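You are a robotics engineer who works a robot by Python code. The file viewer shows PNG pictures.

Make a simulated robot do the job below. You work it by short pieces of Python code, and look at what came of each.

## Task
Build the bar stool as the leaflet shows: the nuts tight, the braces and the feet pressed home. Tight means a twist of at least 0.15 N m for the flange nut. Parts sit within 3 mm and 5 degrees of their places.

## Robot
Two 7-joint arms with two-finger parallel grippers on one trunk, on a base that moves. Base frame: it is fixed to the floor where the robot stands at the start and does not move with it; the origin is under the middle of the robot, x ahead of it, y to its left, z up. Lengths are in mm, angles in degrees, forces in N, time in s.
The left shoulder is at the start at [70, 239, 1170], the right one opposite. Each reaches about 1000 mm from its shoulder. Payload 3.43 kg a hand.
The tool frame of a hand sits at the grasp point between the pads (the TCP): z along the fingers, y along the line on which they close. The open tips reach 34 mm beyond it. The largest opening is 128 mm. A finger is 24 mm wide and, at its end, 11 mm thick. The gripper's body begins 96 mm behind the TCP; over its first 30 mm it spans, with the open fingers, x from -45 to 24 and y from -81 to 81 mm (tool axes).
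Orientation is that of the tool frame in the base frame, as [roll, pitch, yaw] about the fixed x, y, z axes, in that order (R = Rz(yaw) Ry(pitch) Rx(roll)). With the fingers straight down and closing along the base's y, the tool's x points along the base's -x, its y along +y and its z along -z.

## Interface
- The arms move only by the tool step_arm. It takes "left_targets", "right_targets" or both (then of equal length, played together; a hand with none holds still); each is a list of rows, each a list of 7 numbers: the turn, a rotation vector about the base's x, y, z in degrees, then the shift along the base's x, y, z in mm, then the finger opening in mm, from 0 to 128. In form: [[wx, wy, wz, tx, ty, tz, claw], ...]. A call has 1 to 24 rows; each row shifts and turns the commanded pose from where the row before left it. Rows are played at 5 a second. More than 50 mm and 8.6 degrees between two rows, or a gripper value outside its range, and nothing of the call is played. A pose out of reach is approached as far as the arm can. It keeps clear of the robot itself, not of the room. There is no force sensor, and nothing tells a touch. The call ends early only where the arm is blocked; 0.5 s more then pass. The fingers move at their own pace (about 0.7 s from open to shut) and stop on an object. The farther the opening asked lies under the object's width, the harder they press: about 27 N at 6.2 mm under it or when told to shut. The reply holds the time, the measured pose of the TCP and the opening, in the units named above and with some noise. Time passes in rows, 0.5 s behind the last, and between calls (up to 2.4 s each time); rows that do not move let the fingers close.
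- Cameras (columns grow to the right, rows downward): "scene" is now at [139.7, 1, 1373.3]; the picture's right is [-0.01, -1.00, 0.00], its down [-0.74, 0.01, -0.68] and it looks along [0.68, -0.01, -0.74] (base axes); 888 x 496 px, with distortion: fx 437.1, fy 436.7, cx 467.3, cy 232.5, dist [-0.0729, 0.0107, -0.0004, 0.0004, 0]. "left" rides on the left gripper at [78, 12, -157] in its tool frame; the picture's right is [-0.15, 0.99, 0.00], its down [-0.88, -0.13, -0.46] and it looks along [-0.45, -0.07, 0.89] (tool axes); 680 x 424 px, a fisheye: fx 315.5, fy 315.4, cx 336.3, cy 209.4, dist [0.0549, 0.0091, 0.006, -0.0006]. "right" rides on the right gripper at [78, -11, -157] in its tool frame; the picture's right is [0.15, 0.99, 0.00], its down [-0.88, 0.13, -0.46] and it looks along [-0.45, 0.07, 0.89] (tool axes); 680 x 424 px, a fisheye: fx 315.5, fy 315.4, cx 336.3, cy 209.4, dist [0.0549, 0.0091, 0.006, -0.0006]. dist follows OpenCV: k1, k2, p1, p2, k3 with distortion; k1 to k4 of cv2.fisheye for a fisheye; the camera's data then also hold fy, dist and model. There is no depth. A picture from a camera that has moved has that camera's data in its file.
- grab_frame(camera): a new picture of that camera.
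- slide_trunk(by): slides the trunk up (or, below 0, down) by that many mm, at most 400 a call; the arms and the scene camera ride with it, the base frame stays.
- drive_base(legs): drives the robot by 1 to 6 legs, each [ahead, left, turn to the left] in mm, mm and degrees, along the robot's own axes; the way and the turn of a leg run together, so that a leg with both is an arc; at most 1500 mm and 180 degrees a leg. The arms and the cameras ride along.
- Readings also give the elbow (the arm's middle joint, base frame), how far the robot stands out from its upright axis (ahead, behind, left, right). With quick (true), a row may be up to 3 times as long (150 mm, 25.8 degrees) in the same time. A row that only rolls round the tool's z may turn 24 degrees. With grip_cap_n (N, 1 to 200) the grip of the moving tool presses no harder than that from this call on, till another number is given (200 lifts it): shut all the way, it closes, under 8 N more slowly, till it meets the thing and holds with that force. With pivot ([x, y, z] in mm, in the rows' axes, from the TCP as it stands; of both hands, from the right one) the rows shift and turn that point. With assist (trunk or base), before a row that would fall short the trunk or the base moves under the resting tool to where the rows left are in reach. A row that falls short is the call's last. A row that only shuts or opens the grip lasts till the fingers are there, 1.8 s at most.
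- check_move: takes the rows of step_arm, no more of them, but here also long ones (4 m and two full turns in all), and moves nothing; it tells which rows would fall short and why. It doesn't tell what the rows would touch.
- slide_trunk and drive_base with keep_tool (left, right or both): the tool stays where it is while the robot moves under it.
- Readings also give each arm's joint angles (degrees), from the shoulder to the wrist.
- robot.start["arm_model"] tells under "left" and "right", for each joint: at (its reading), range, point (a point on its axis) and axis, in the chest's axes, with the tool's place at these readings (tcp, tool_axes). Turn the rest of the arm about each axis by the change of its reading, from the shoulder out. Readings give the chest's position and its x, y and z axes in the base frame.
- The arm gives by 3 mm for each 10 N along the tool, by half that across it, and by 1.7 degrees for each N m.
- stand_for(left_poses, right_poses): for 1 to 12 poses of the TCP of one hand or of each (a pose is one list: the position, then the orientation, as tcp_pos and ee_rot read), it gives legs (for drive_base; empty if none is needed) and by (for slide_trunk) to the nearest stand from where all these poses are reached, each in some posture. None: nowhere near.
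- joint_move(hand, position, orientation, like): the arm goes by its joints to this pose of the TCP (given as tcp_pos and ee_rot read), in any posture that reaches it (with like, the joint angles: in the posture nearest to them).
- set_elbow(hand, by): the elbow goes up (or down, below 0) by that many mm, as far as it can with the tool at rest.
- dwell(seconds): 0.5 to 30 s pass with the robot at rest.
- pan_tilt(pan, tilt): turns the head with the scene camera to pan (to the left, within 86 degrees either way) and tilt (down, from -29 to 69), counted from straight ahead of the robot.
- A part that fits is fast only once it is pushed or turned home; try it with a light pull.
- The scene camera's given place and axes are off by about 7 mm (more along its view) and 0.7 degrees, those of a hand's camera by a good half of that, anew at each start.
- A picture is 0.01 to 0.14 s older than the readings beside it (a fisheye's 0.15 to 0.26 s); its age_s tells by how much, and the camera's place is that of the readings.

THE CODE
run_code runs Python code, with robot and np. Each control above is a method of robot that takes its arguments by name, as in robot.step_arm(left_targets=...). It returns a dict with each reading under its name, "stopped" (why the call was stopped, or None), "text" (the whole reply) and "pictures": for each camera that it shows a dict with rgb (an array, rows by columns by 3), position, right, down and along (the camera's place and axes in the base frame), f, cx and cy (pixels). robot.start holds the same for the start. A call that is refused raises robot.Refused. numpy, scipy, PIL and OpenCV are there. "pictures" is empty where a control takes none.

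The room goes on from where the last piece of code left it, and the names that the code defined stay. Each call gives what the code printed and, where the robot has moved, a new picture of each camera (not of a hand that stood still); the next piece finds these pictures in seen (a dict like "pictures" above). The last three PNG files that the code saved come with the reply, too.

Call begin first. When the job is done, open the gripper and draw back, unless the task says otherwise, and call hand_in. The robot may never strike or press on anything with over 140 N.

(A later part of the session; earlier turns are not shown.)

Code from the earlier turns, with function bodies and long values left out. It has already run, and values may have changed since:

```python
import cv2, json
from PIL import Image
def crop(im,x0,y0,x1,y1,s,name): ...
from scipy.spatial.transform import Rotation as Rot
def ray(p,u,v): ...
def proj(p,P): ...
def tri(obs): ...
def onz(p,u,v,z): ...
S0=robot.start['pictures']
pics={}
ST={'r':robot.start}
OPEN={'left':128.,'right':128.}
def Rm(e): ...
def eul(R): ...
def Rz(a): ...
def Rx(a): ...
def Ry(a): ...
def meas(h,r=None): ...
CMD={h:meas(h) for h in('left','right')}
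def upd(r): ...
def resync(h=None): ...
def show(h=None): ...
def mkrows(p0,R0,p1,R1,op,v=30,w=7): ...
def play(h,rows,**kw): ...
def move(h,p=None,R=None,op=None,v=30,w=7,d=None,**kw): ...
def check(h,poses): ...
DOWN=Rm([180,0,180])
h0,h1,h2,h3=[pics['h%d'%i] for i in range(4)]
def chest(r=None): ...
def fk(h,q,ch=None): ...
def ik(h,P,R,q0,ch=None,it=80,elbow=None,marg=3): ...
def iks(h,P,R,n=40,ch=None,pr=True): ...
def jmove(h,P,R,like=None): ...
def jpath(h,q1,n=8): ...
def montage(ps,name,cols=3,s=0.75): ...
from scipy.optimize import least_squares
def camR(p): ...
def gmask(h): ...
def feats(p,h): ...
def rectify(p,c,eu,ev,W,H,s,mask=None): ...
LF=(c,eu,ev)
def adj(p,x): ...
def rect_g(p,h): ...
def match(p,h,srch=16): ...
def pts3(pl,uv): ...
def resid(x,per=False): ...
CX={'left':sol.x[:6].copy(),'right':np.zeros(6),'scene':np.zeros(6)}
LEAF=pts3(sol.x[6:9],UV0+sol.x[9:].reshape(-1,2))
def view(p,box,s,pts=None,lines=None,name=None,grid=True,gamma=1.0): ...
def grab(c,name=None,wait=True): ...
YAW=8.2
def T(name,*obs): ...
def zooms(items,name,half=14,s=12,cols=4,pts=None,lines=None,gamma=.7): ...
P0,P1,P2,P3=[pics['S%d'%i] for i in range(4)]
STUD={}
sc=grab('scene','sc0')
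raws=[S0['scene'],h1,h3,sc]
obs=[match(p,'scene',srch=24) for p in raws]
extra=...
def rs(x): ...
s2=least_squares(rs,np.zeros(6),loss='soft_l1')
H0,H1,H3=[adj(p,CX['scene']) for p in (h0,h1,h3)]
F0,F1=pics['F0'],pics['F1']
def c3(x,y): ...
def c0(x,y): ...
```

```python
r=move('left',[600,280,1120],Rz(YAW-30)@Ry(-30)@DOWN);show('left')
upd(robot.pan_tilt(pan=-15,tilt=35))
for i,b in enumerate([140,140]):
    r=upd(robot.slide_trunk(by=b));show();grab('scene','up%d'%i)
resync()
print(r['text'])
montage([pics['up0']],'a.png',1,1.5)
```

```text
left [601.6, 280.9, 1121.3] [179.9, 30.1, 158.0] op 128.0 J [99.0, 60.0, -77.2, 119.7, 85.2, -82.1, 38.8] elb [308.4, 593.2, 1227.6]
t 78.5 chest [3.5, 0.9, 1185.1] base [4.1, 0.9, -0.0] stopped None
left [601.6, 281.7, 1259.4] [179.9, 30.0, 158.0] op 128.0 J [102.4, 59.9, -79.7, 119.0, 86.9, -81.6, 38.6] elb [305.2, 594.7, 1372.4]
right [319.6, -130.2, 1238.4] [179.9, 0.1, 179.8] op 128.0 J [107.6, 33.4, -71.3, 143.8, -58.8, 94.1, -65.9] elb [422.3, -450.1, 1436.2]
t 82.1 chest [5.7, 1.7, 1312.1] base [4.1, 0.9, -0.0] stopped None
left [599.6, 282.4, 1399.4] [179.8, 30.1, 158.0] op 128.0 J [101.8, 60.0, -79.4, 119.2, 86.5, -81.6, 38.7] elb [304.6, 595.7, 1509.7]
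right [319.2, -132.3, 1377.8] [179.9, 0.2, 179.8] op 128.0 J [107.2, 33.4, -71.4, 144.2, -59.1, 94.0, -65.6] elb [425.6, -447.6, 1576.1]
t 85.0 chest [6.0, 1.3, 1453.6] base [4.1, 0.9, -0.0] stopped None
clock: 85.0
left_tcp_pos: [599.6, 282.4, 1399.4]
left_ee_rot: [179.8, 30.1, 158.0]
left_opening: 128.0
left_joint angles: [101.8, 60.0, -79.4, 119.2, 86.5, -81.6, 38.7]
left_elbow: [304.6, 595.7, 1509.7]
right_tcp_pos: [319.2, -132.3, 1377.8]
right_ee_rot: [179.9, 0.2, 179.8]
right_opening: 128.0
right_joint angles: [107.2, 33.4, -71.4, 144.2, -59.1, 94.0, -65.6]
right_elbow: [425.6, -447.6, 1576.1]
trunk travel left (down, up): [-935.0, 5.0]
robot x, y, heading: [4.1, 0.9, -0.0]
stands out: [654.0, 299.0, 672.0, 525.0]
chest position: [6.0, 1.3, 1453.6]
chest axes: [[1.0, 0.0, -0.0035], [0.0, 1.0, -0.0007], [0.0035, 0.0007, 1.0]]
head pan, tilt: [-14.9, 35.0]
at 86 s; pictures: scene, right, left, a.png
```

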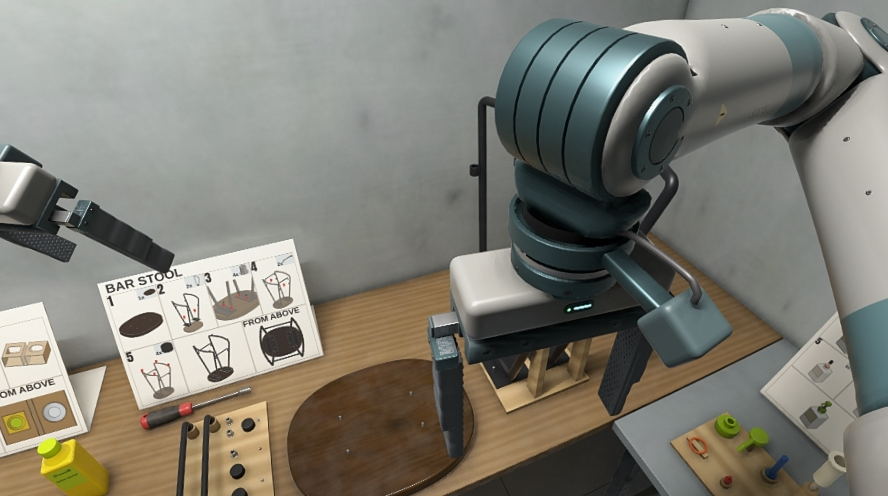

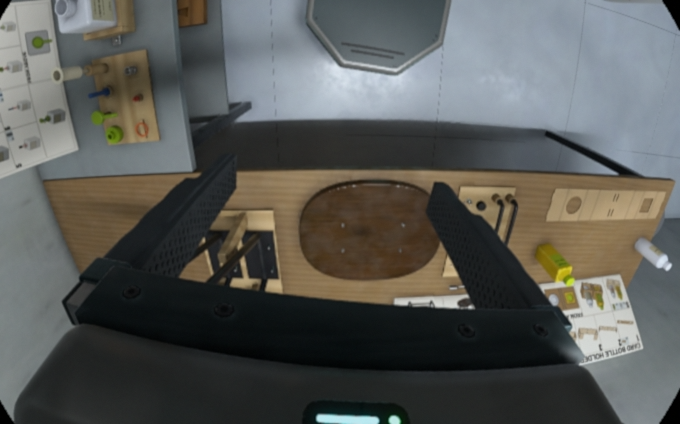

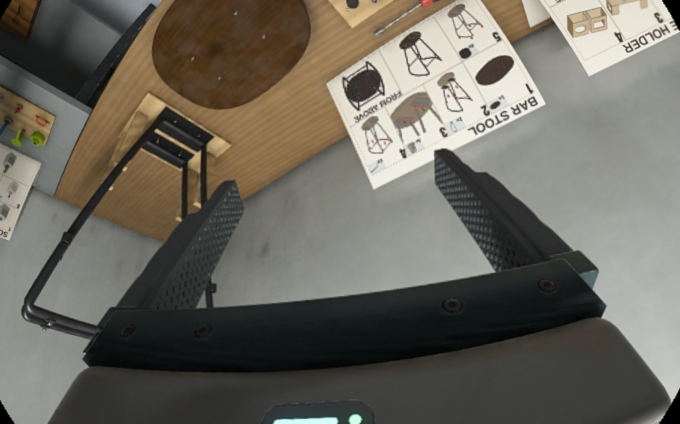

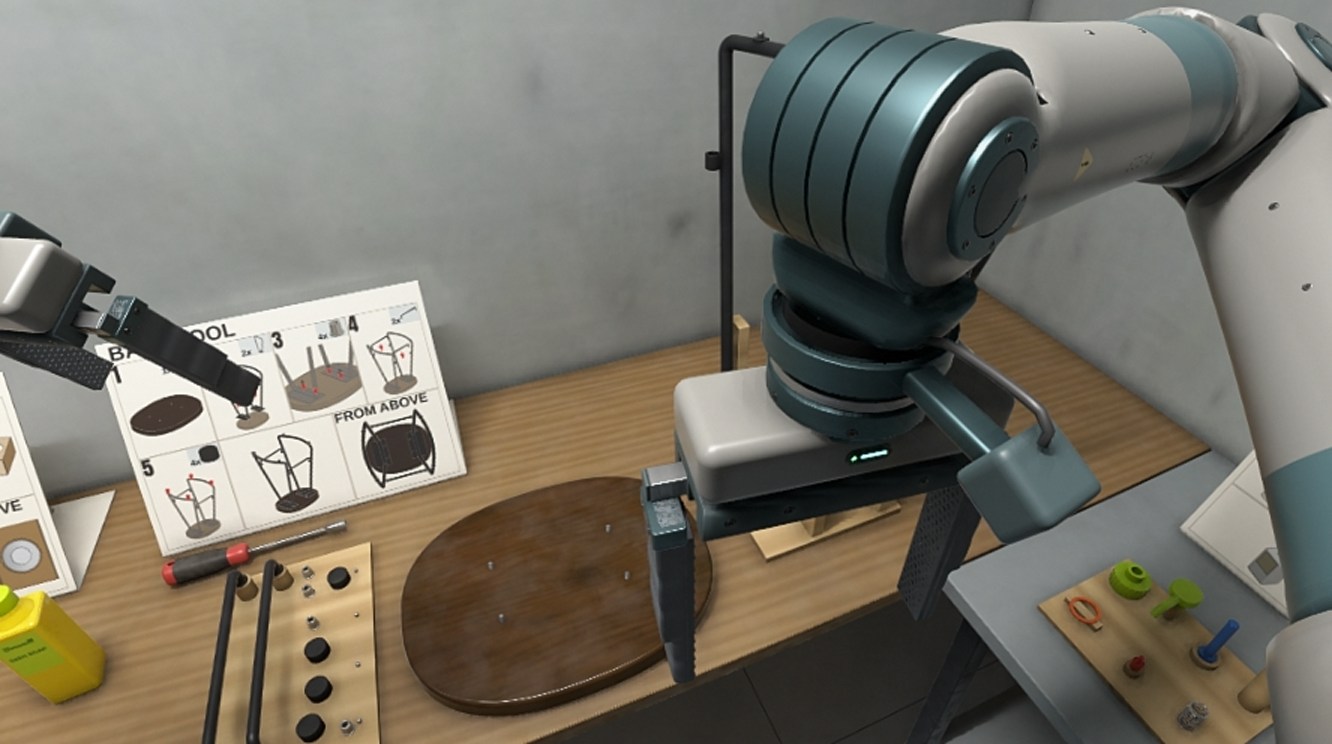

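```python
FP=dict(w0=28,z0=11,u0=72,u1=206,w1=93,H=562,wb=140,r=9)
def frame_pts(fp=None,n=9):
    f=fp or FP
    us=np.linspace(-f['u1'],f['u1'],n);s=f['wb']-f['w1'];Rr=(f['u1']**2+s*s)/(2*s)
    run=np.stack([us,f['wb']-Rr+np.sqrt(Rr*Rr-us**2),np.full(n,f['H'])],1)
    return np.vstack([[[-f['u0'],f['w0'],f['z0']]],run,[[f['u0'],f['w0'],f['z0']],[-f['u0'],f['w0'],f['z0']]]])
# frame pose: (origin, R) ; local x along holes, y outward, z up
FR={1:(np.array([776.,-229,813]),Rz(YAW+180)),2:(np.array([792.,-337,813]),Rz(YAW+180))}
def fw(k,P): o,R=FR[k] if not isinstance(k,tuple) else k;return np.array(P,float)@R.T+o
ims=[]
for p in [H3,H0,F0,F1,P3,sc]:
    im=view(p,(0,0,888,496),1,lines=[fw(1,frame_pts()),(fw(2,frame_pts()),1)],grid=False);ims.append(im)
montage(ims,'a.png',2,1)
```

```text
at 86 s; pictures: a.png
```

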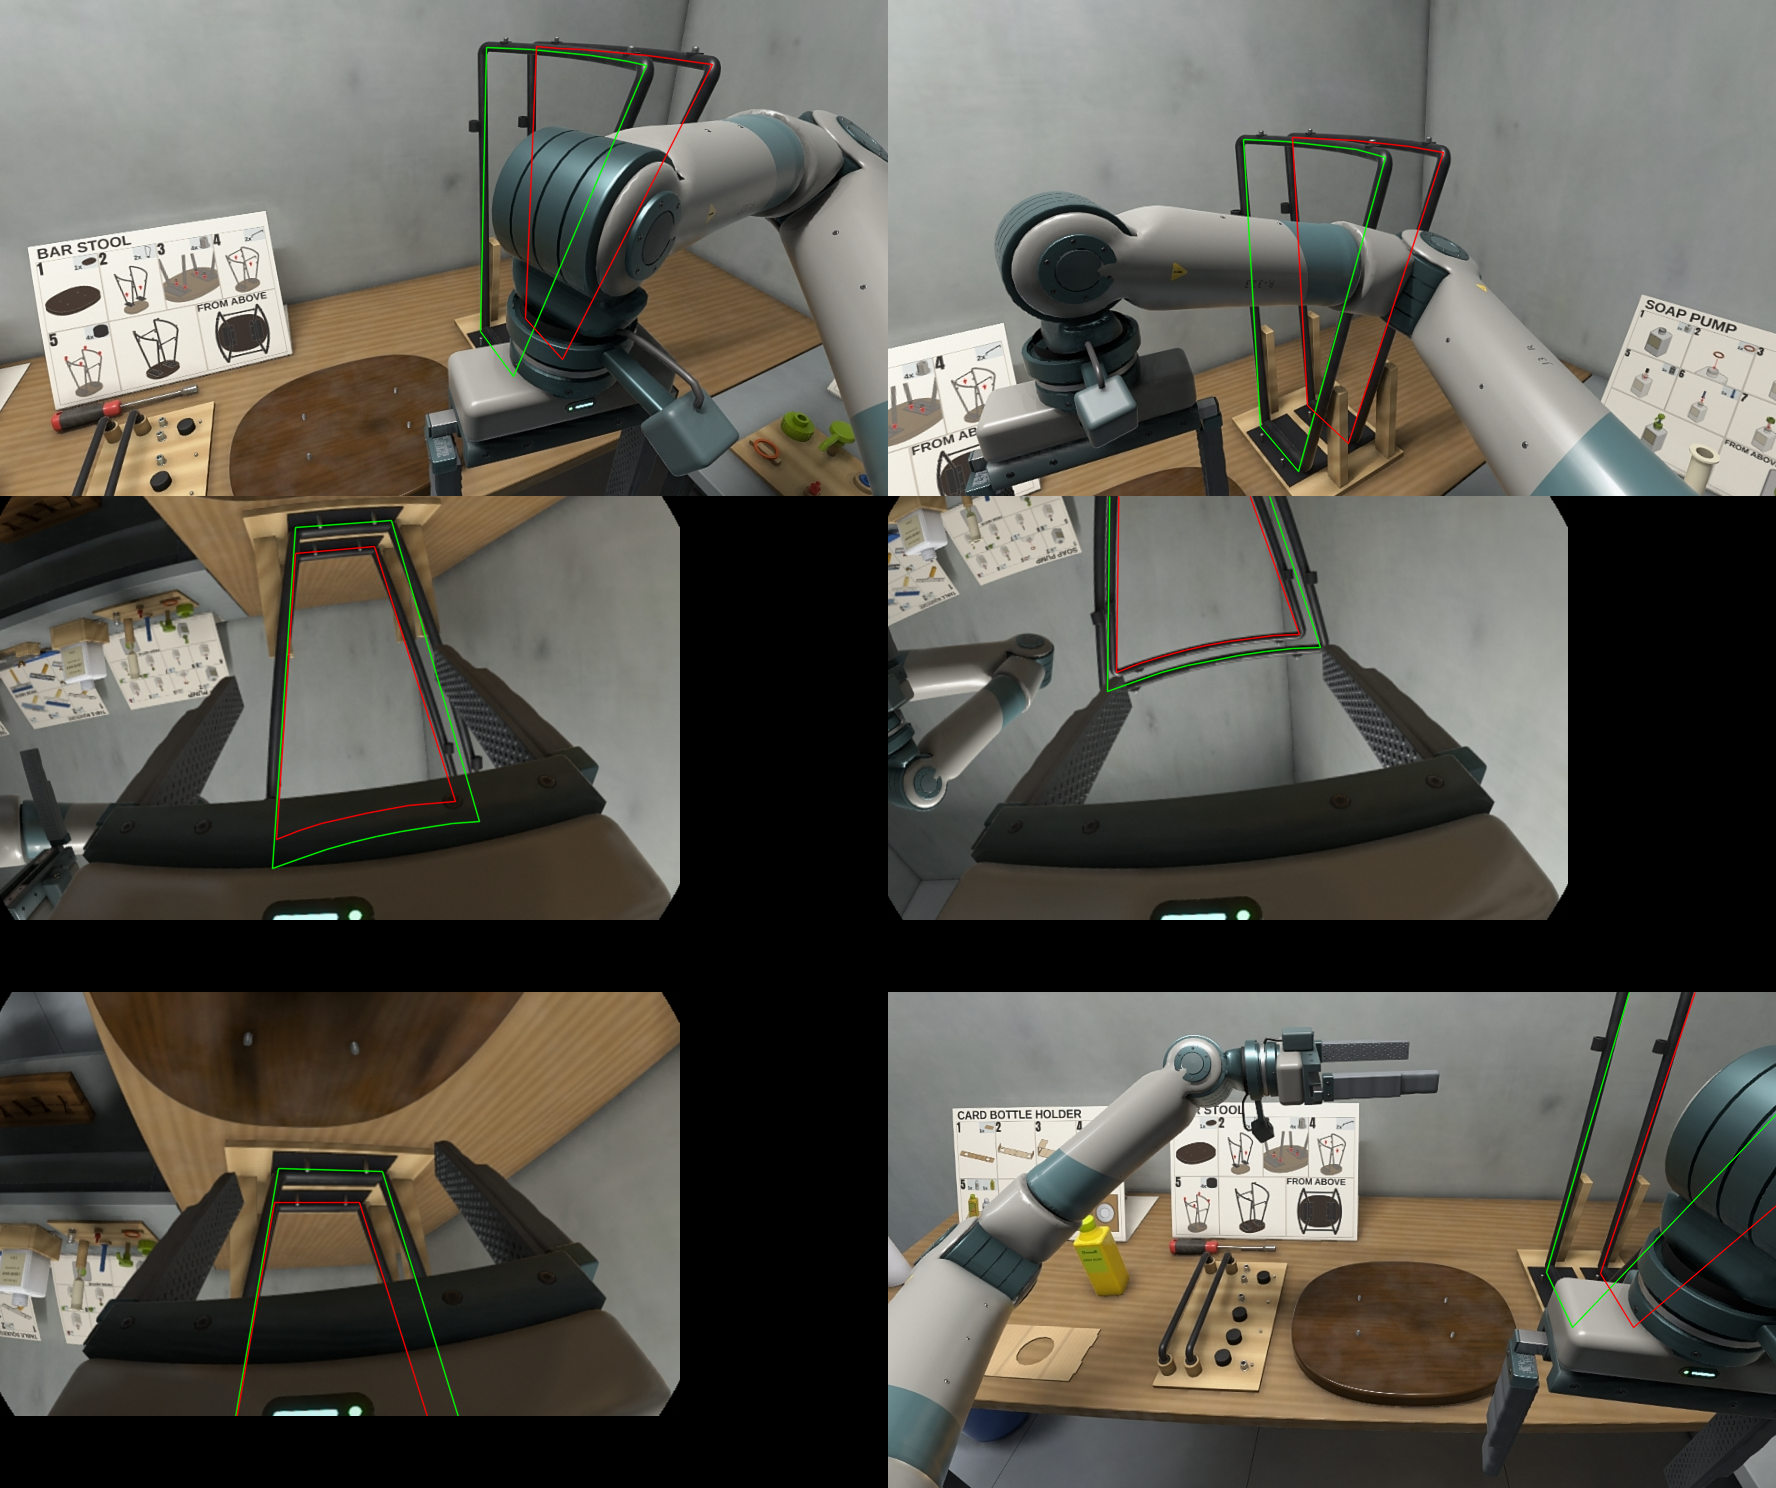

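```python
def seg_d(P,a,b):
    ab=b-a;t=np.clip(((P-a)@ab)/max(ab@ab,1e-9),0,1);return np.linalg.norm(P-(a+t[:,None]*ab),axis=1)
def hand_spheres(h,op):
    s=1 if h=='left' else -1
    L=[]
    for y in np.linspace(-66,66,7):
        for z in(-112,-140,-160):
            for x in(-25,8): L.append((x,y,z,20,'body'))
    for z in(-175,-200): L.append((0,0,z,45,'flange'))
    L+=[(88,12*s,-170,30,'cam'),(60,8*s,-185,20,'cam')]
    for z in np.linspace(-90,26,9):
        for x in(-5,5):
            for sg in(-1,1): L.append((x,sg*(op/2+7),z,8 if z>-10 else 11,'finger'))
    return L
def arm_spheres(h,q,op,ch=None,tool=None):
    p,R,pts,ax=fk(h,q,ch)
    if tool is not None: off=tool[0]-p;p,R=tool;pts=pts+off
    hs=hand_spheres(h,op)
    P=[np.array(a[:3])@R.T+p for a in hs];r=[a[3] for a in hs];nm=[a[4] for a in hs]
    for a,b,r0,r1,n in[(pts[1],pts[3],65,55,'upper'),(pts[3],pts[4],55,48,'elbow'),(pts[4],pts[5],48,45,'fore')]:
        for t in np.linspace(0,1,10): P.append(a+(b-a)*t);r.append(r0+(r1-r0)*t);nm.append(n)
    for t in(-15,15): P.append(pts[5]+ax[5]*t);r.append(52);nm.append('wrist')
    return np.array(P),np.array(r),nm
EXTRA={'bottle':[(np.array([672.,596,830]),np.array([672.,596,965]),42)]}
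for y in np.linspace(170,570,9):
    c0_=np.array([940-0.143*(y-371),y,943.5]);EXTRA.setdefault('leaflet',[]).append((c0_+LF[2]*160,c0_-LF[2]*130,15))
def env_caps():
    C=[]
    for k in FR:
        Q=fw(k,frame_pts())
        for a,b in zip(Q[:-1],Q[1:]): C.append((a,b,10,'frame%d'%k))
    for n,L in EXTRA.items():
        for a,b,r in L: C.append((a,b,r,n))
    return C
def clear(h,q=None,op=None,ch=None,tool=None,skip=(),top=3):
    if q is None: q=ST['r'][h+'_joint angles'];tool=meas(h)
    if op is None: op=OPEN[h]
    P,r,nm=arm_spheres(h,q,op,ch,tool);best={}
    for a,b,rr,n in env_caps():
        d=seg_d(P,a,b)-r-rr
        for i in np.where(d<150)[0]:
            k=(nm[i],n)
            if k in skip or nm[i] in skip or n in skip: continue
            best[k]=min(best.get(k,1e9),d[i])
    return [(round(v),k) for v,k in sorted((v,k) for k,v in best.items())[:top]] or [(150,None)]
def gmove(h,p=None,R=None,op=None,v=30,w=7,n=2,marg=20,skip=(),d=None,**kw):
    """move in short pieces; before each, predict the clearance from the present joints"""
    p0,R0=CMD[h]
    p=p0 if p is None else np.array(p,float);R=R0 if R is None else R;op=OPEN[h] if op is None else op
    if d is not None: p=p+np.array(d,float)
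    rows=mkrows(p0,R0,p,R,op,v,w);r=None
    for i in range(0,len(rows),n):
        pp,RR=CMD[h]
        for q in rows[i:i+n]: pp=pp+np.array(q[3:6]);RR=Rot.from_rotvec(np.radians(q[:3])).as_matrix()@RR
        q,e=ik(h,pp,RR,ST['r'][h+'_joint angles'],marg=0.5)
        c0=clear(h,skip=skip)[0];c1=clear(h,q,op,tool=(pp,RR),skip=skip)[0]
        if c1[0]<marg and c1[0]<c0[0]:
            print('GUARD',h,c0,c1,CMD[h][0].round());return None
        r=play(h,rows[i:i+n],**kw)
        if r['stopped']: return None
    return r
print(clear('left'),clear('right'))
gmove('left',[480,500,1330],Rz(YAW)@Ry(-10)@DOWN,n=6);show('left')
rposes=[([600,40,1250],Rz(35)@Ry(-30)@DOWN),([720,200,1080],Rz(45)@Ry(-40)@DOWN),([740,220,1060],Rz(45)@Ry(-40)@DOWN@Rz(50)),([730,250,1080],Rz(25)@Ry(-35)@DOWN@Rz(-45)),([700,270,1090],Rz(15)@Ry(-30)@DOWN@Rz(0)),([700,180,1030],Rz(45)@Ry(-55)@DOWN@Rz(-20)),([640,200,1100],Rz(30)@Ry(-40)@DOWN@Rz(25))]
check('right',rposes)
```

```text
[(150, None)] [(150, None)]
left [479.0, 499.7, 1329.1] [-179.9, 10.0, -171.8] op 128.0 J [101.3, 82.6, -83.3, 117.7, 92.7, -97.6, 43.2] elb [156.1, 662.4, 1470.1]
t 88.4 chest [5.3, 1.4, 1450.9] base [4.1, 0.9, -0.0] stopped None
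every row is in reach
at 88 s; pictures: scene, left
```

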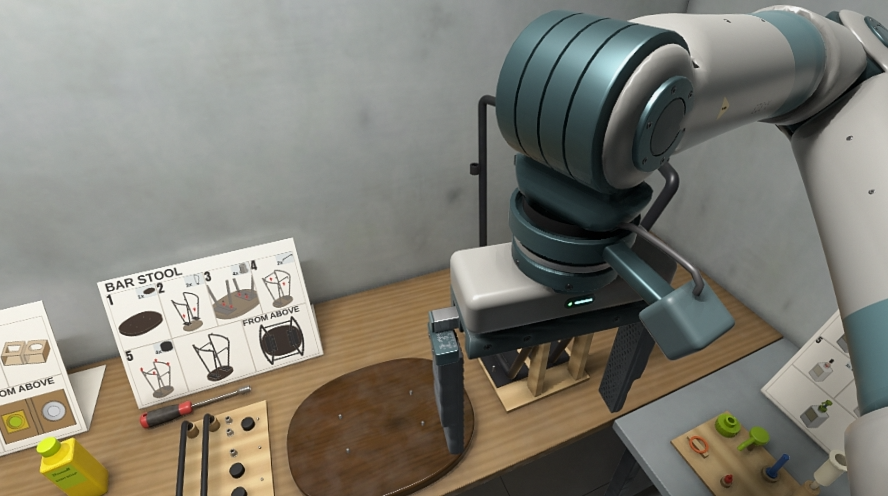

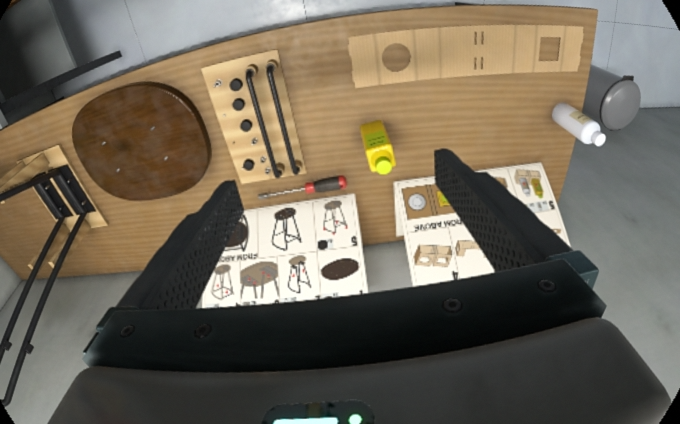

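```python
CALR=[]
r=gmove('right',[430,60,1330],Rz(25)@Ry(-15)@DOWN,n=3,marg=35);show('right');print(clear('right'))
for P,R in rposes:
    r=gmove('right',P,R,n=3,marg=35)
    print(ST['r']['right_joint angles'],ST['r']['right_elbow'],clear('right'))
    if r is None: break
    CALR.append(grab('right'))
if CALR: montage(CALR,'a.png')
```

```text
right [426.1, 60.3, 1330.8] [-179.8, 14.9, -154.8] op 128.0 J [99.9, 9.9, -80.5, 125.4, -90.7, 93.6, -89.4] elb [490.8, -279.1, 1530.2]
t 92.6 chest [4.4, 2.6, 1454.2] base [4.1, 0.9, -0.0] stopped None
[(129, ('upper', 'frame1')), (129, ('elbow', 'frame1'))]
[88.6, 21.6, -88.0, 114.0, -116.2, 76.3, -120.2] [481.2, -365.6, 1444.4] [(55, ('elbow', 'frame1')), (59, ('upper', 'frame1')), (82, ('fore', 'frame1'))]
[73.5, 1.0, -94.7, 72.0, -128.5, 46.5, -141.0] [481.7, -216.8, 1331.1] [(107, ('elbow', 'frame1')), (107, ('upper', 'frame1'))]
[65.1, -3.8, -81.9, 62.0, -133.1, 49.3, -103.6] [459.1, -175.3, 1279.5] [(150, None)]
[78.2, -13.5, -102.2, 56.2, -125.3, 54.4, -165.0] [468.0, -110.9, 1363.9] [(150, None)]
[75.2, -19.0, -93.9, 52.4, -128.9, 67.7, -115.3] [447.3, -70.8, 1351.9] [(150, None)]
[68.8, 6.7, -104.5, 79.5, -164.3, 33.6, -128.7] [466.8, -257.1, 1290.7] [(90, ('elbow', 'frame1')), (90, ('upper', 'frame1')), (131, ('fore', 'frame1'))]
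[63.6, 0.6, -83.6, 90.3, -150.4, 73.9, -94.9] [456.8, -210.6, 1268.5] [(129, ('elbow', 'frame1')), (129, ('upper', 'frame1'))]
at 121 s; pictures: scene, right, a.png
```

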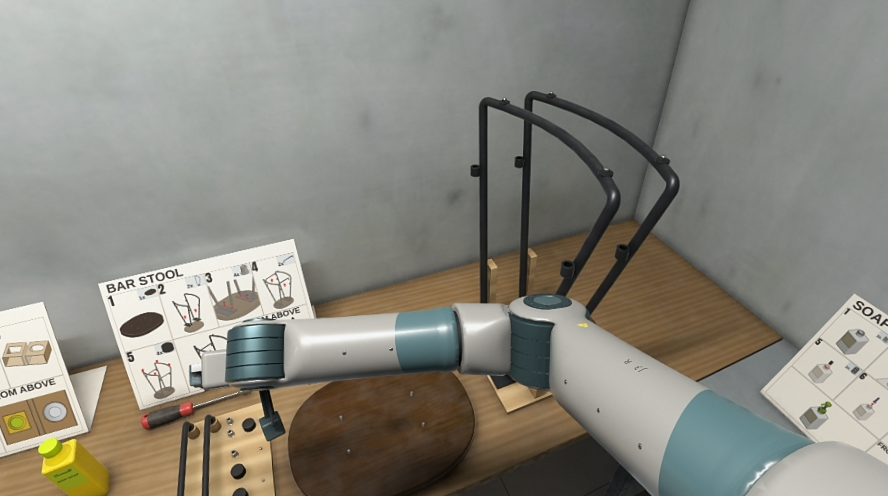

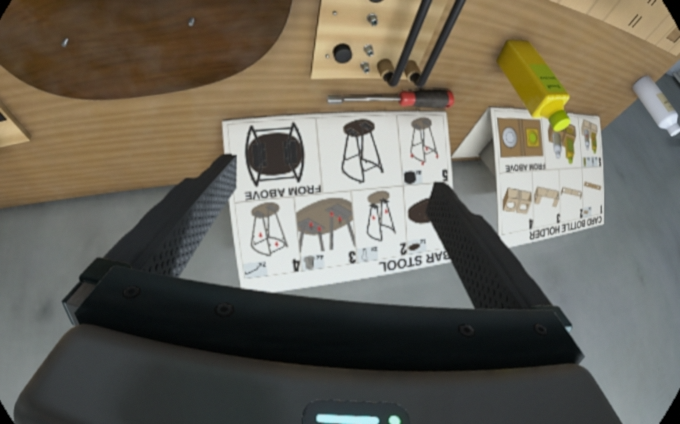

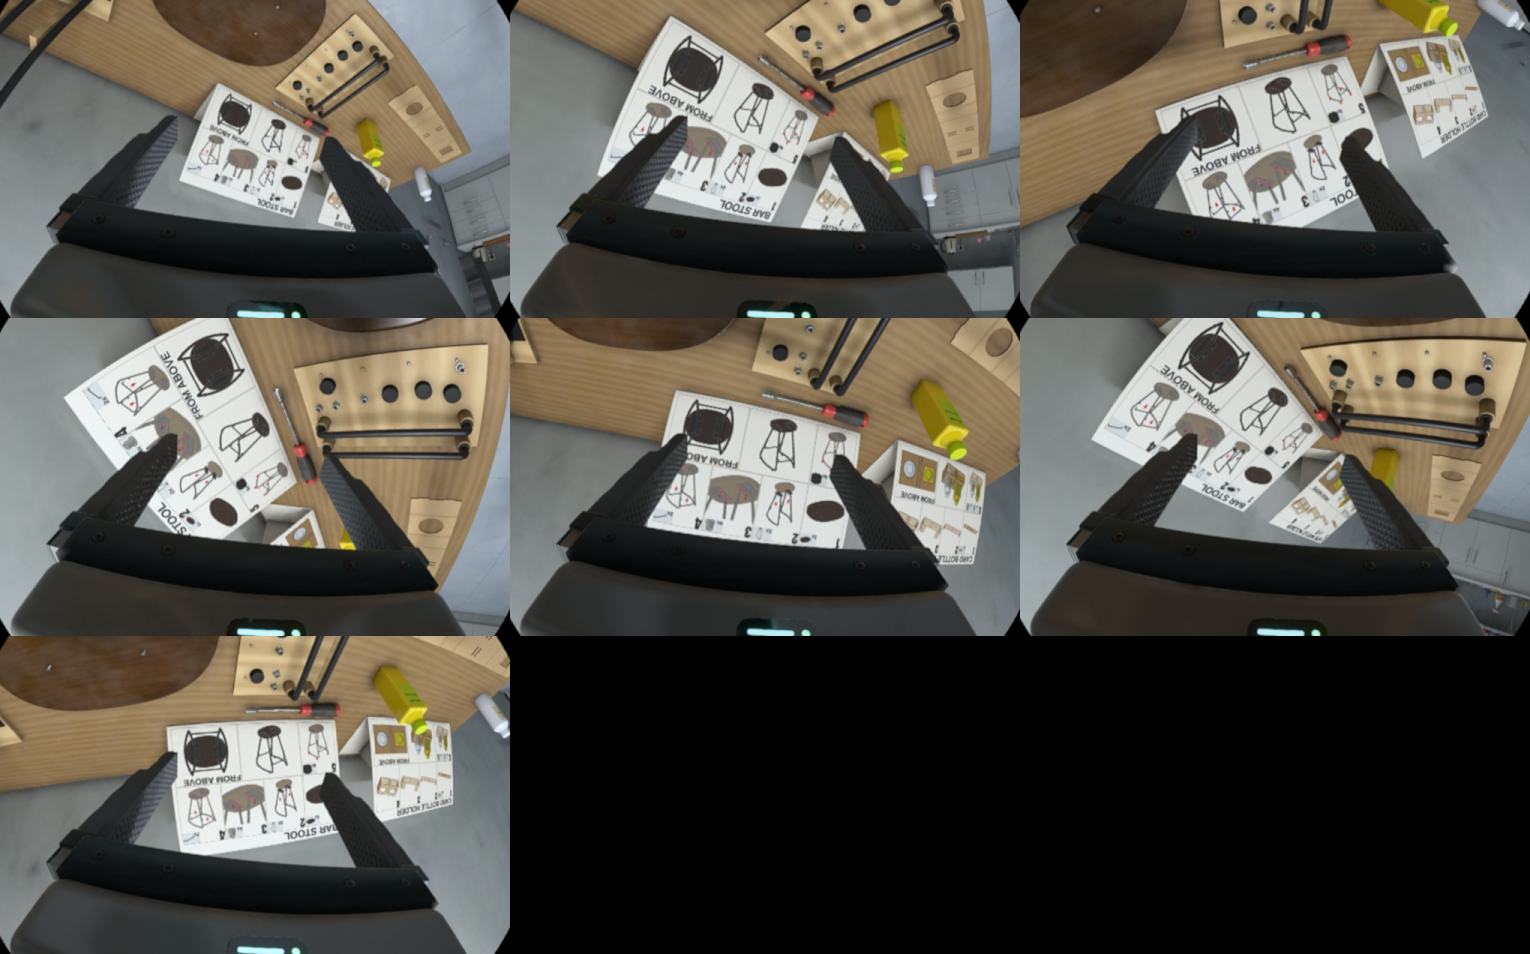

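```python
OBR=[match(p,'right',20) for p in CALR];print([len(o) for o in OBR])
def rr(x,per=False):
    rs=[proj(adj(p,x[:6]),LEAF[list(o)]+x[6:9])-np.array(list(o.values())) for p,o in zip(CALR,OBR)]
    return rs if per else np.r_[np.concatenate(rs).ravel(),x[6:9]*1.0]
s3=least_squares(rr,np.zeros(9),loss='soft_l1');print(s3.x.round(2))
for a,b in zip(rr(np.zeros(9),1),rr(s3.x,1)): print(a.mean(0).round(2),b.mean(0).round(2),b.std(0).round(2))
p=CALR[4];P,R=p['tool']
tips=np.array([[x,y,34] for x in(-12,12) for y in(-64,64)])@R.T+P
a=view(p,(190,130,480,240),5,tips,gamma=0.6);b=view(adj(p,s3.x[:6]),(190,130,480,240),5,tips,gamma=0.6)
Image.fromarray(np.vstack([a,b])).save('a.png')
up2=grab('scene','up2')
```

```text
[83, 77, 65, 73, 62, 76, 85]
[-0.23  0.62  0.37 -1.2  -2.82  7.09  1.72  1.74 -0.97]
[2.73 0.24] [-0.07  0.37] [0.2  0.22]
[ 3.15 -0.95] [-0.14 -0.42] [0.18 0.18]
[ 1.96 -0.01] [0.02 0.26] [0.14 0.3 ]
[ 3.99 -0.71] [-0.01 -0.04] [0.24 0.17]
[ 1.79 -1.07] [-0.2  -0.12] [0.12 0.2 ]
[3.97 0.42] [0.12 0.25] [0.32 0.21]
[ 2.42 -0.38] [ 0.23 -0.26] [0.26 0.17]
at 121 s; pictures: scene, a.png
```

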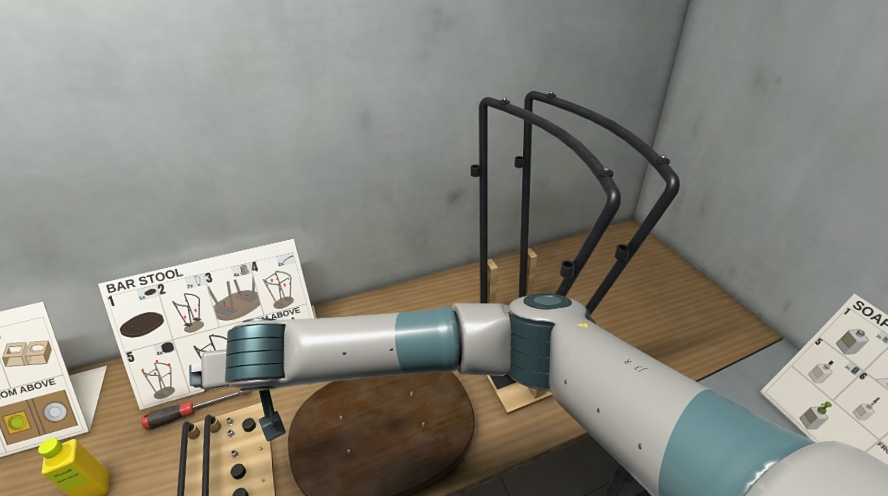

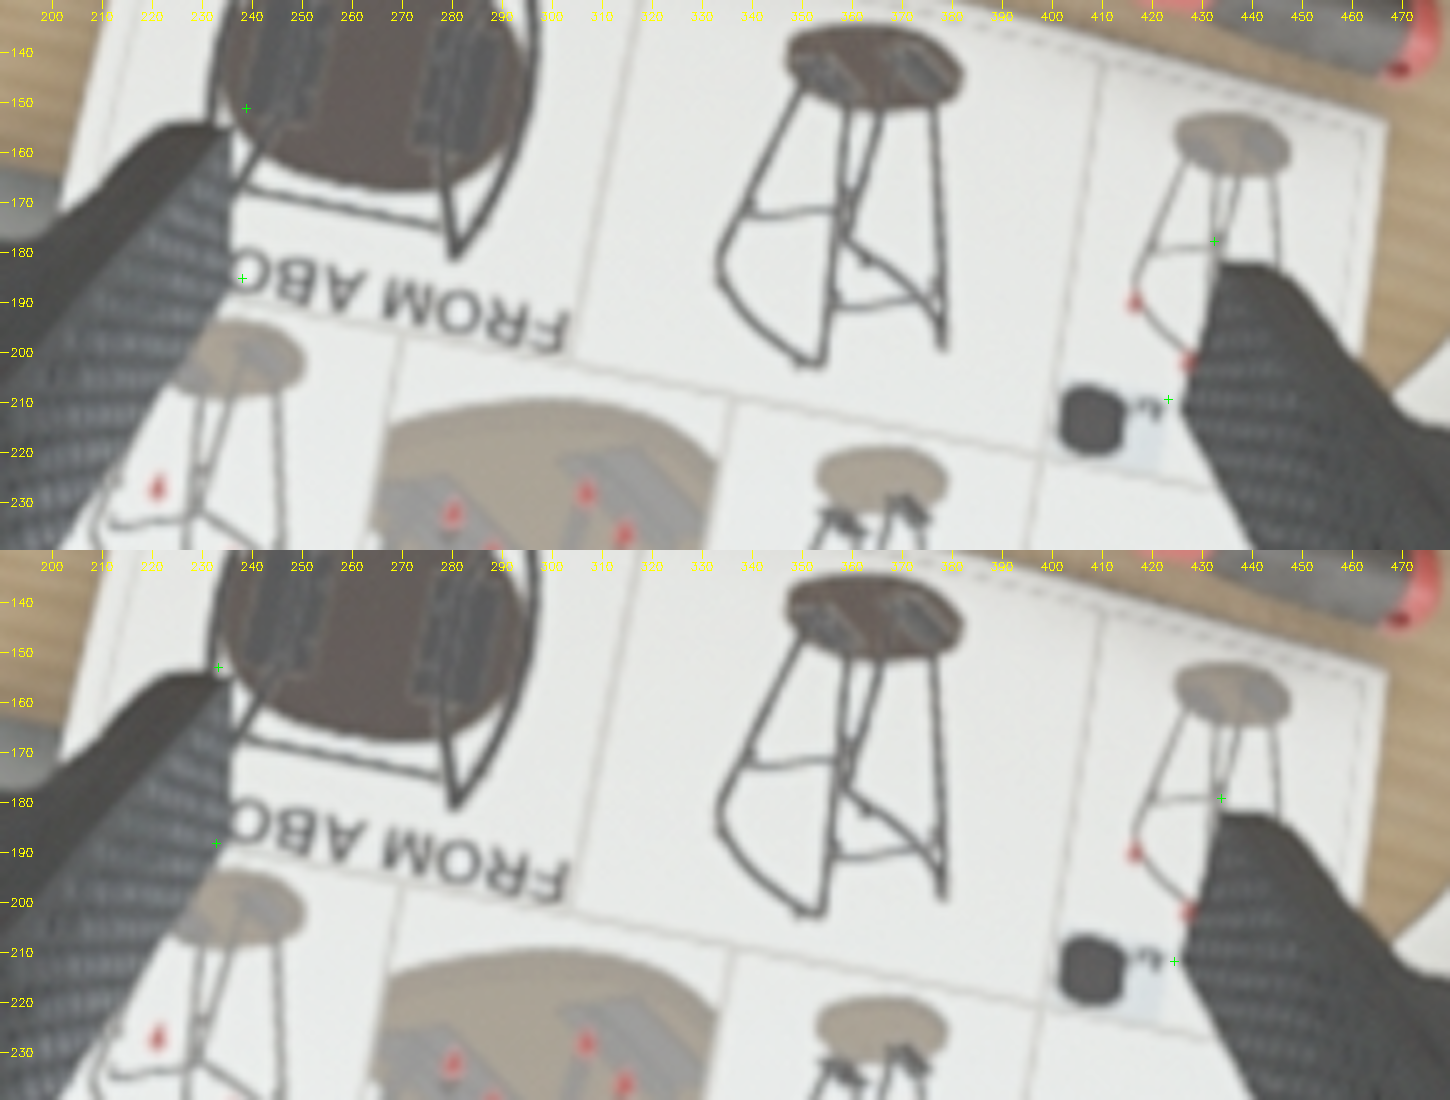

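```python
tipobs=np.array([(236,155),(235.3,187.5),(433.5,182),(426,211.5)])
tp=np.array([[11.3,-64,34],[-11.3,-64,34],[11.3,64,34],[-11.3,64,34]])@R.T+P
def rr2(x): return np.r_[rr(x)*0.15,(proj(adj(p,x[:6]),tp)-tipobs).ravel()]
s4=least_squares(rr2,s3.x);print(s4.x.round(2),rr2(s4.x)[-8:].round(1))
for b in rr(s4.x,1): print(b.mean(0).round(2),b.std(0).round(2))
CX['right']=s4.x[:6].copy()
from scipy.ndimage import map_coordinates
def tube_obs(p,A,B,r,ts,srch=8):
    """find the dark tube's two edges across the projected segment; gives (t, centre px, normal, width)"""
    g=cv2.cvtColor(p['rgb'],cv2.COLOR_RGB2GRAY).astype(float);H,W=g.shape;out=[]
    mk=gmask(p['cam']) if p.get('cam','scene')!='scene' else None
    for t in ts:
        X=A+(B-A)*t;u=proj(p,[X,X+(B-A)*0.01]);d=u[1]-u[0];d/=np.linalg.norm(d);n=np.array([-d[1],d[0]]);u=u[0]
        if not(12<u[0]<W-12 and 12<u[1]<H-12): continue
        if mk is not None and mk[int(u[1])-6:int(u[1])+7,int(u[0])-10:int(u[0])+11].min()==0: continue
        hw=r*p['f']/np.linalg.norm(X-p['position'])
        s=np.arange(-srch-hw*1.6-3,srch+hw*1.6+3,0.25)
        pr=np.mean([map_coordinates(g,[u[1]+s*n[1]+k*d[1],u[0]+s*n[0]+k*d[0]],order=1,mode='nearest') for k in(-1.5,0,1.5)],0)
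        gr=np.gradient(np.log(pr+15),s);best=None
        for w in np.arange(hw*0.75,hw*1.45,0.125):
            cs=np.arange(-srch,srch,0.125);a=np.interp(cs-w,s,-gr);b=np.interp(cs+w,s,gr);sc_=np.minimum(a,b)*2+a+b
            i=sc_.argmax()
            if best is None or sc_[i]>best[0]: best=(sc_[i],cs[i],w,min(a[i],b[i]))
        if best[3]>0.10: out.append((t,u+best[1]*n,n,best[2]/hw*r))
    return out
def fitframes(views,x0,unpack,nit=3,srch=(9,4,2.5),prior=None):
    x=np.array(x0,float)
    for it in range(nit):
        O=[]
        for vi,p in enumerate(views):
            for k,Q in enumerate(unpack(x)):
                for j in range(len(Q)-1):
                    L=np.linalg.norm(Q[j+1]-Q[j])
                    ts=np.linspace(.08,.93,18) if L>300 else (np.linspace(.2,.8,4) if L>100 else [.5])
                    for o in tube_obs(p,Q[j],Q[j+1],FP['r'],ts,srch[it]): O.append((vi,k,j)+o)
        def f(x):
            Qs=unpack(x);e=np.zeros(len(O))
            for vi,p in enumerate(views):
                I=[i for i,o in enumerate(O) if o[0]==vi]
                if not I: continue
                X=np.array([Qs[O[i][1]][O[i][2]]*(1-O[i][3])+Qs[O[i][1]][O[i][2]+1]*O[i][3] for i in I])
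                e[I]=((proj(p,X)-np.array([O[i][4] for i in I]))*np.array([O[i][5] for i in I])).sum(1)
            return e if prior is None else np.r_[e,prior(x)]
        s=least_squares(f,x,loss='cauchy',f_scale=0.7);x=s.x
    e=f(x)[:len(O)];print('n',len(O),'med',np.median(np.abs(e)).round(2),'r',np.median([o[6] for o in O]).round(2))
    return x,O,e
for q in(H0,H1,H3): q['cam']='scene'
keys=['w0','z0','u0','u1','w1','H','wb']
def unp(x):
    f=dict(FP);f.update(dict(zip(keys[1:],x[:6])))
    R=Rz(180+x[6]);return [frame_pts(f)@R.T+np.array([x[7],x[8],813]),frame_pts(f)@R.T+np.array([x[9],x[10],813])]
views=[H3,H0,F0,F1,P3,sc,up2,P1]
x0=[18,72,206,80,562,130,YAW,777,-237,793,-345]
x,O,e=fitframes(views,x0,unp,prior=lambda x:(x-np.array(x0))*0.02);print(x.round(1))
Qs=unp(x)
def dense(Q,n=8): return np.vstack([np.linspace(a,b,n) for a,b in zip(Q[:-1],Q[1:])])
montage([view(p,(0,0,888,496),1,lines=[dense(Qs[0]),(dense(Qs[1]),1)],grid=False) for p in [up2,H0,F0,F1,P3,sc]],'a.png',2,1)
```

```text
[-0.4   0.76  0.3  -2.81 -3.88  5.36  1.31  0.98 -0.04] [-0.3  0.  -0.1  0.4  0.8 -0.7 -0.7  0.1]
[-0.33  0.04] [0.27 0.23]
[ 0.01 -0.39] [0.29 0.24]
[0.2 0.6] [0.19 0.27]
[ 0.23 -0.19] [0.26 0.2 ]
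[-0.34 -0.12] [0.15 0.17]
[0.27 0.43] [0.32 0.3 ]
[ 0.1  -0.18] [0.36 0.21]
n 304 med 0.28 r 8.79
[  13.7   74.9  213.9   76.2  563.   127.2    8.6  780.3 -242.8  794.9
 -351.1]
at 121 s; pictures: a.png
```

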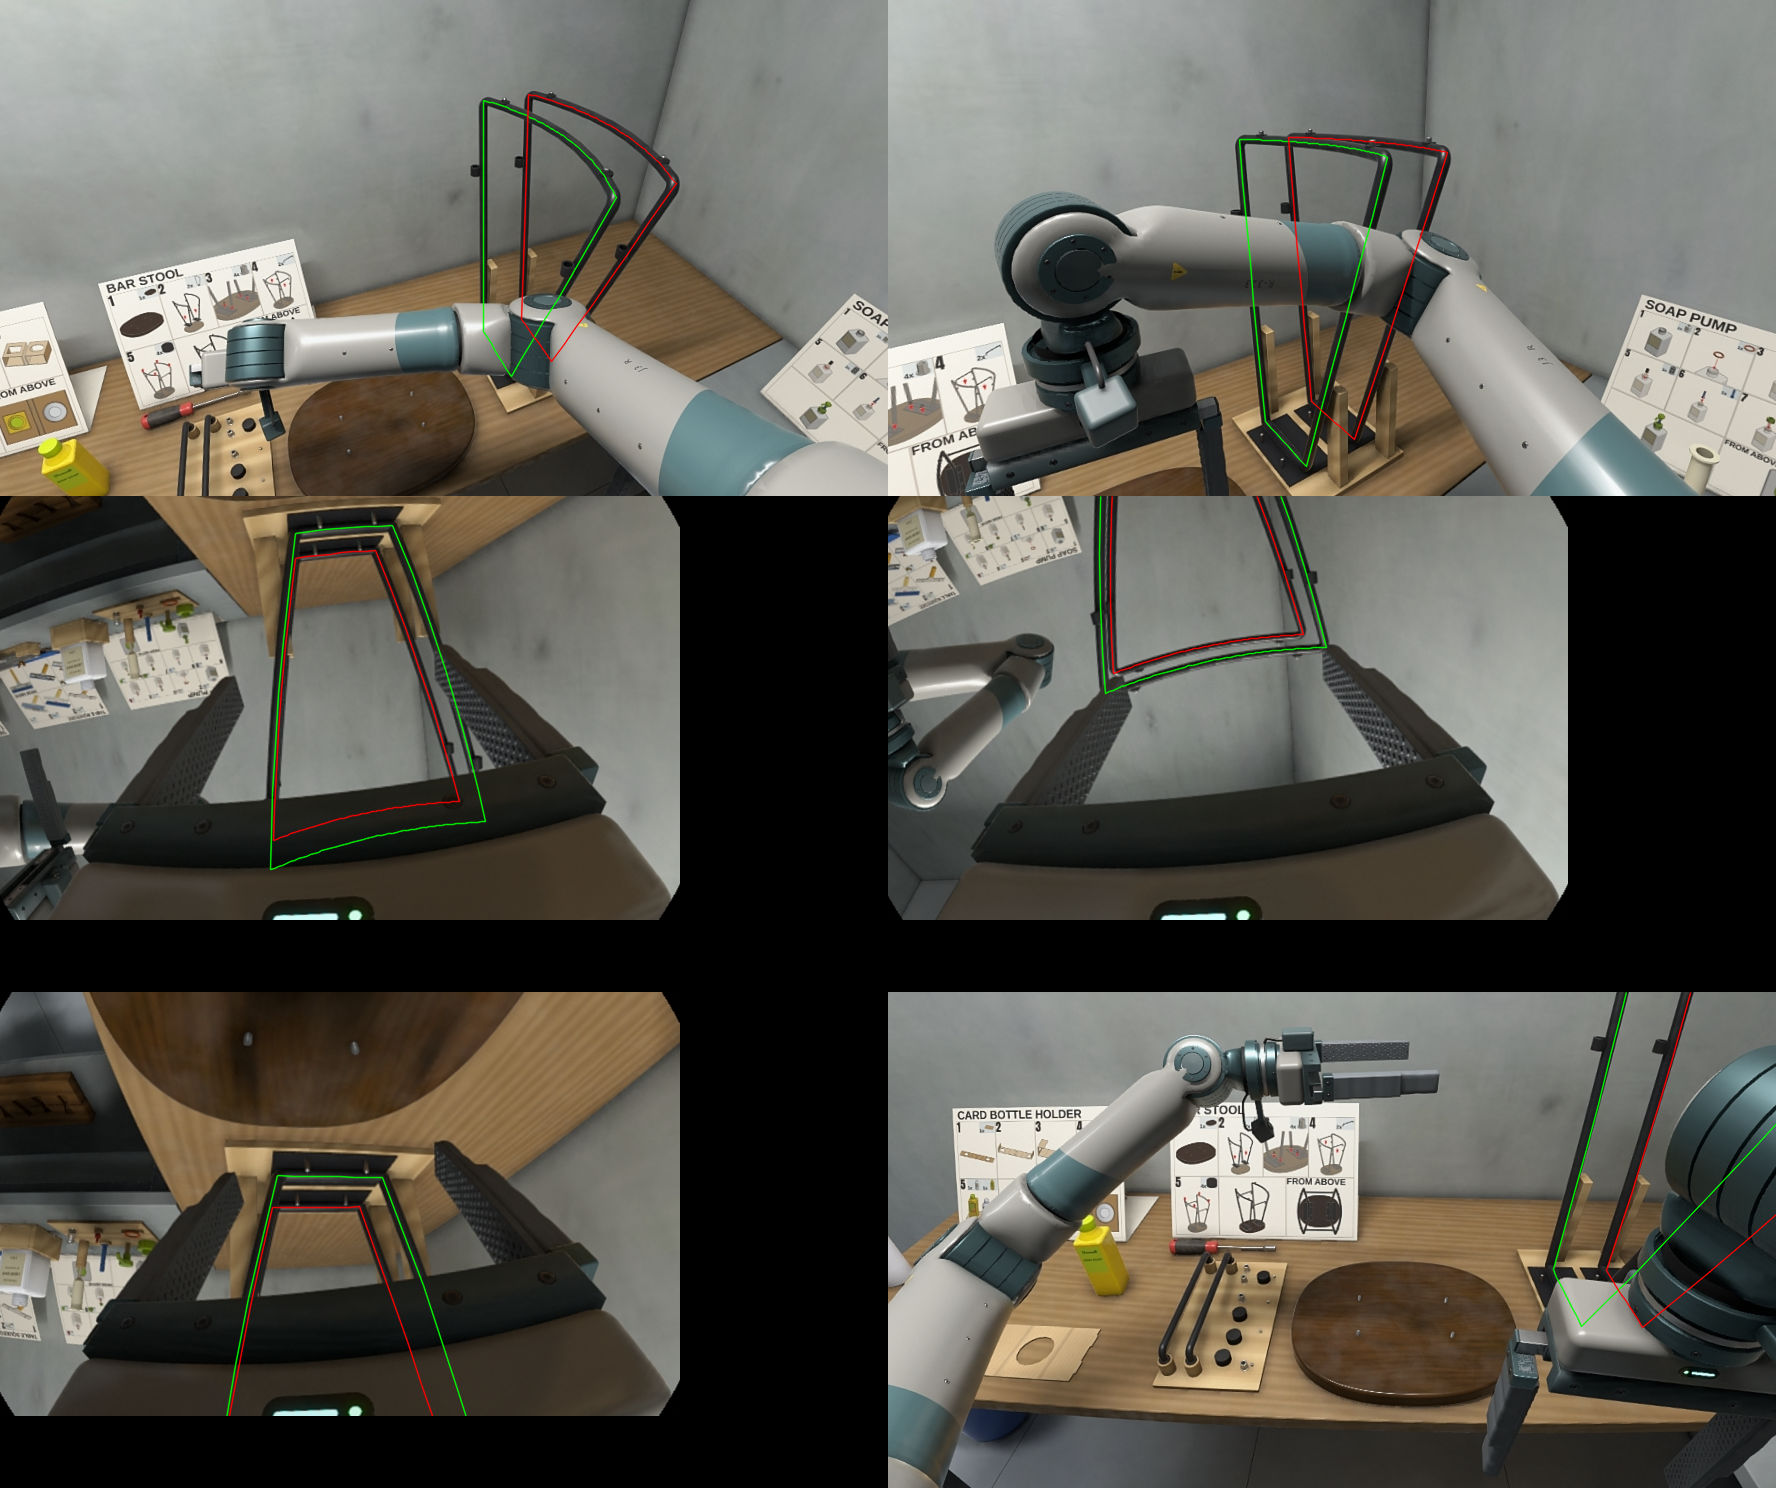

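```python
FP.update(dict(zip(keys[1:],x[:6])));FR[1]=(np.array([x[7],x[8],813]),Rz(180+x[6]));FR[2]=(np.array([x[9],x[10],813]),Rz(180+x[6]))
SS0=adj(S0['scene'],CX['scene']);H2=adj(h2,CX['scene'])
view(H0,(335,300,525,496),5,name='a.png',gamma=.7)
view(F0,(230,0,490,190),5,name='b.png',gamma=.7)
view(H1,(570,270,780,496),5,name='c.png',gamma=.7)
```

```text
at 121 s; pictures: a.png, b.png, c.png
```

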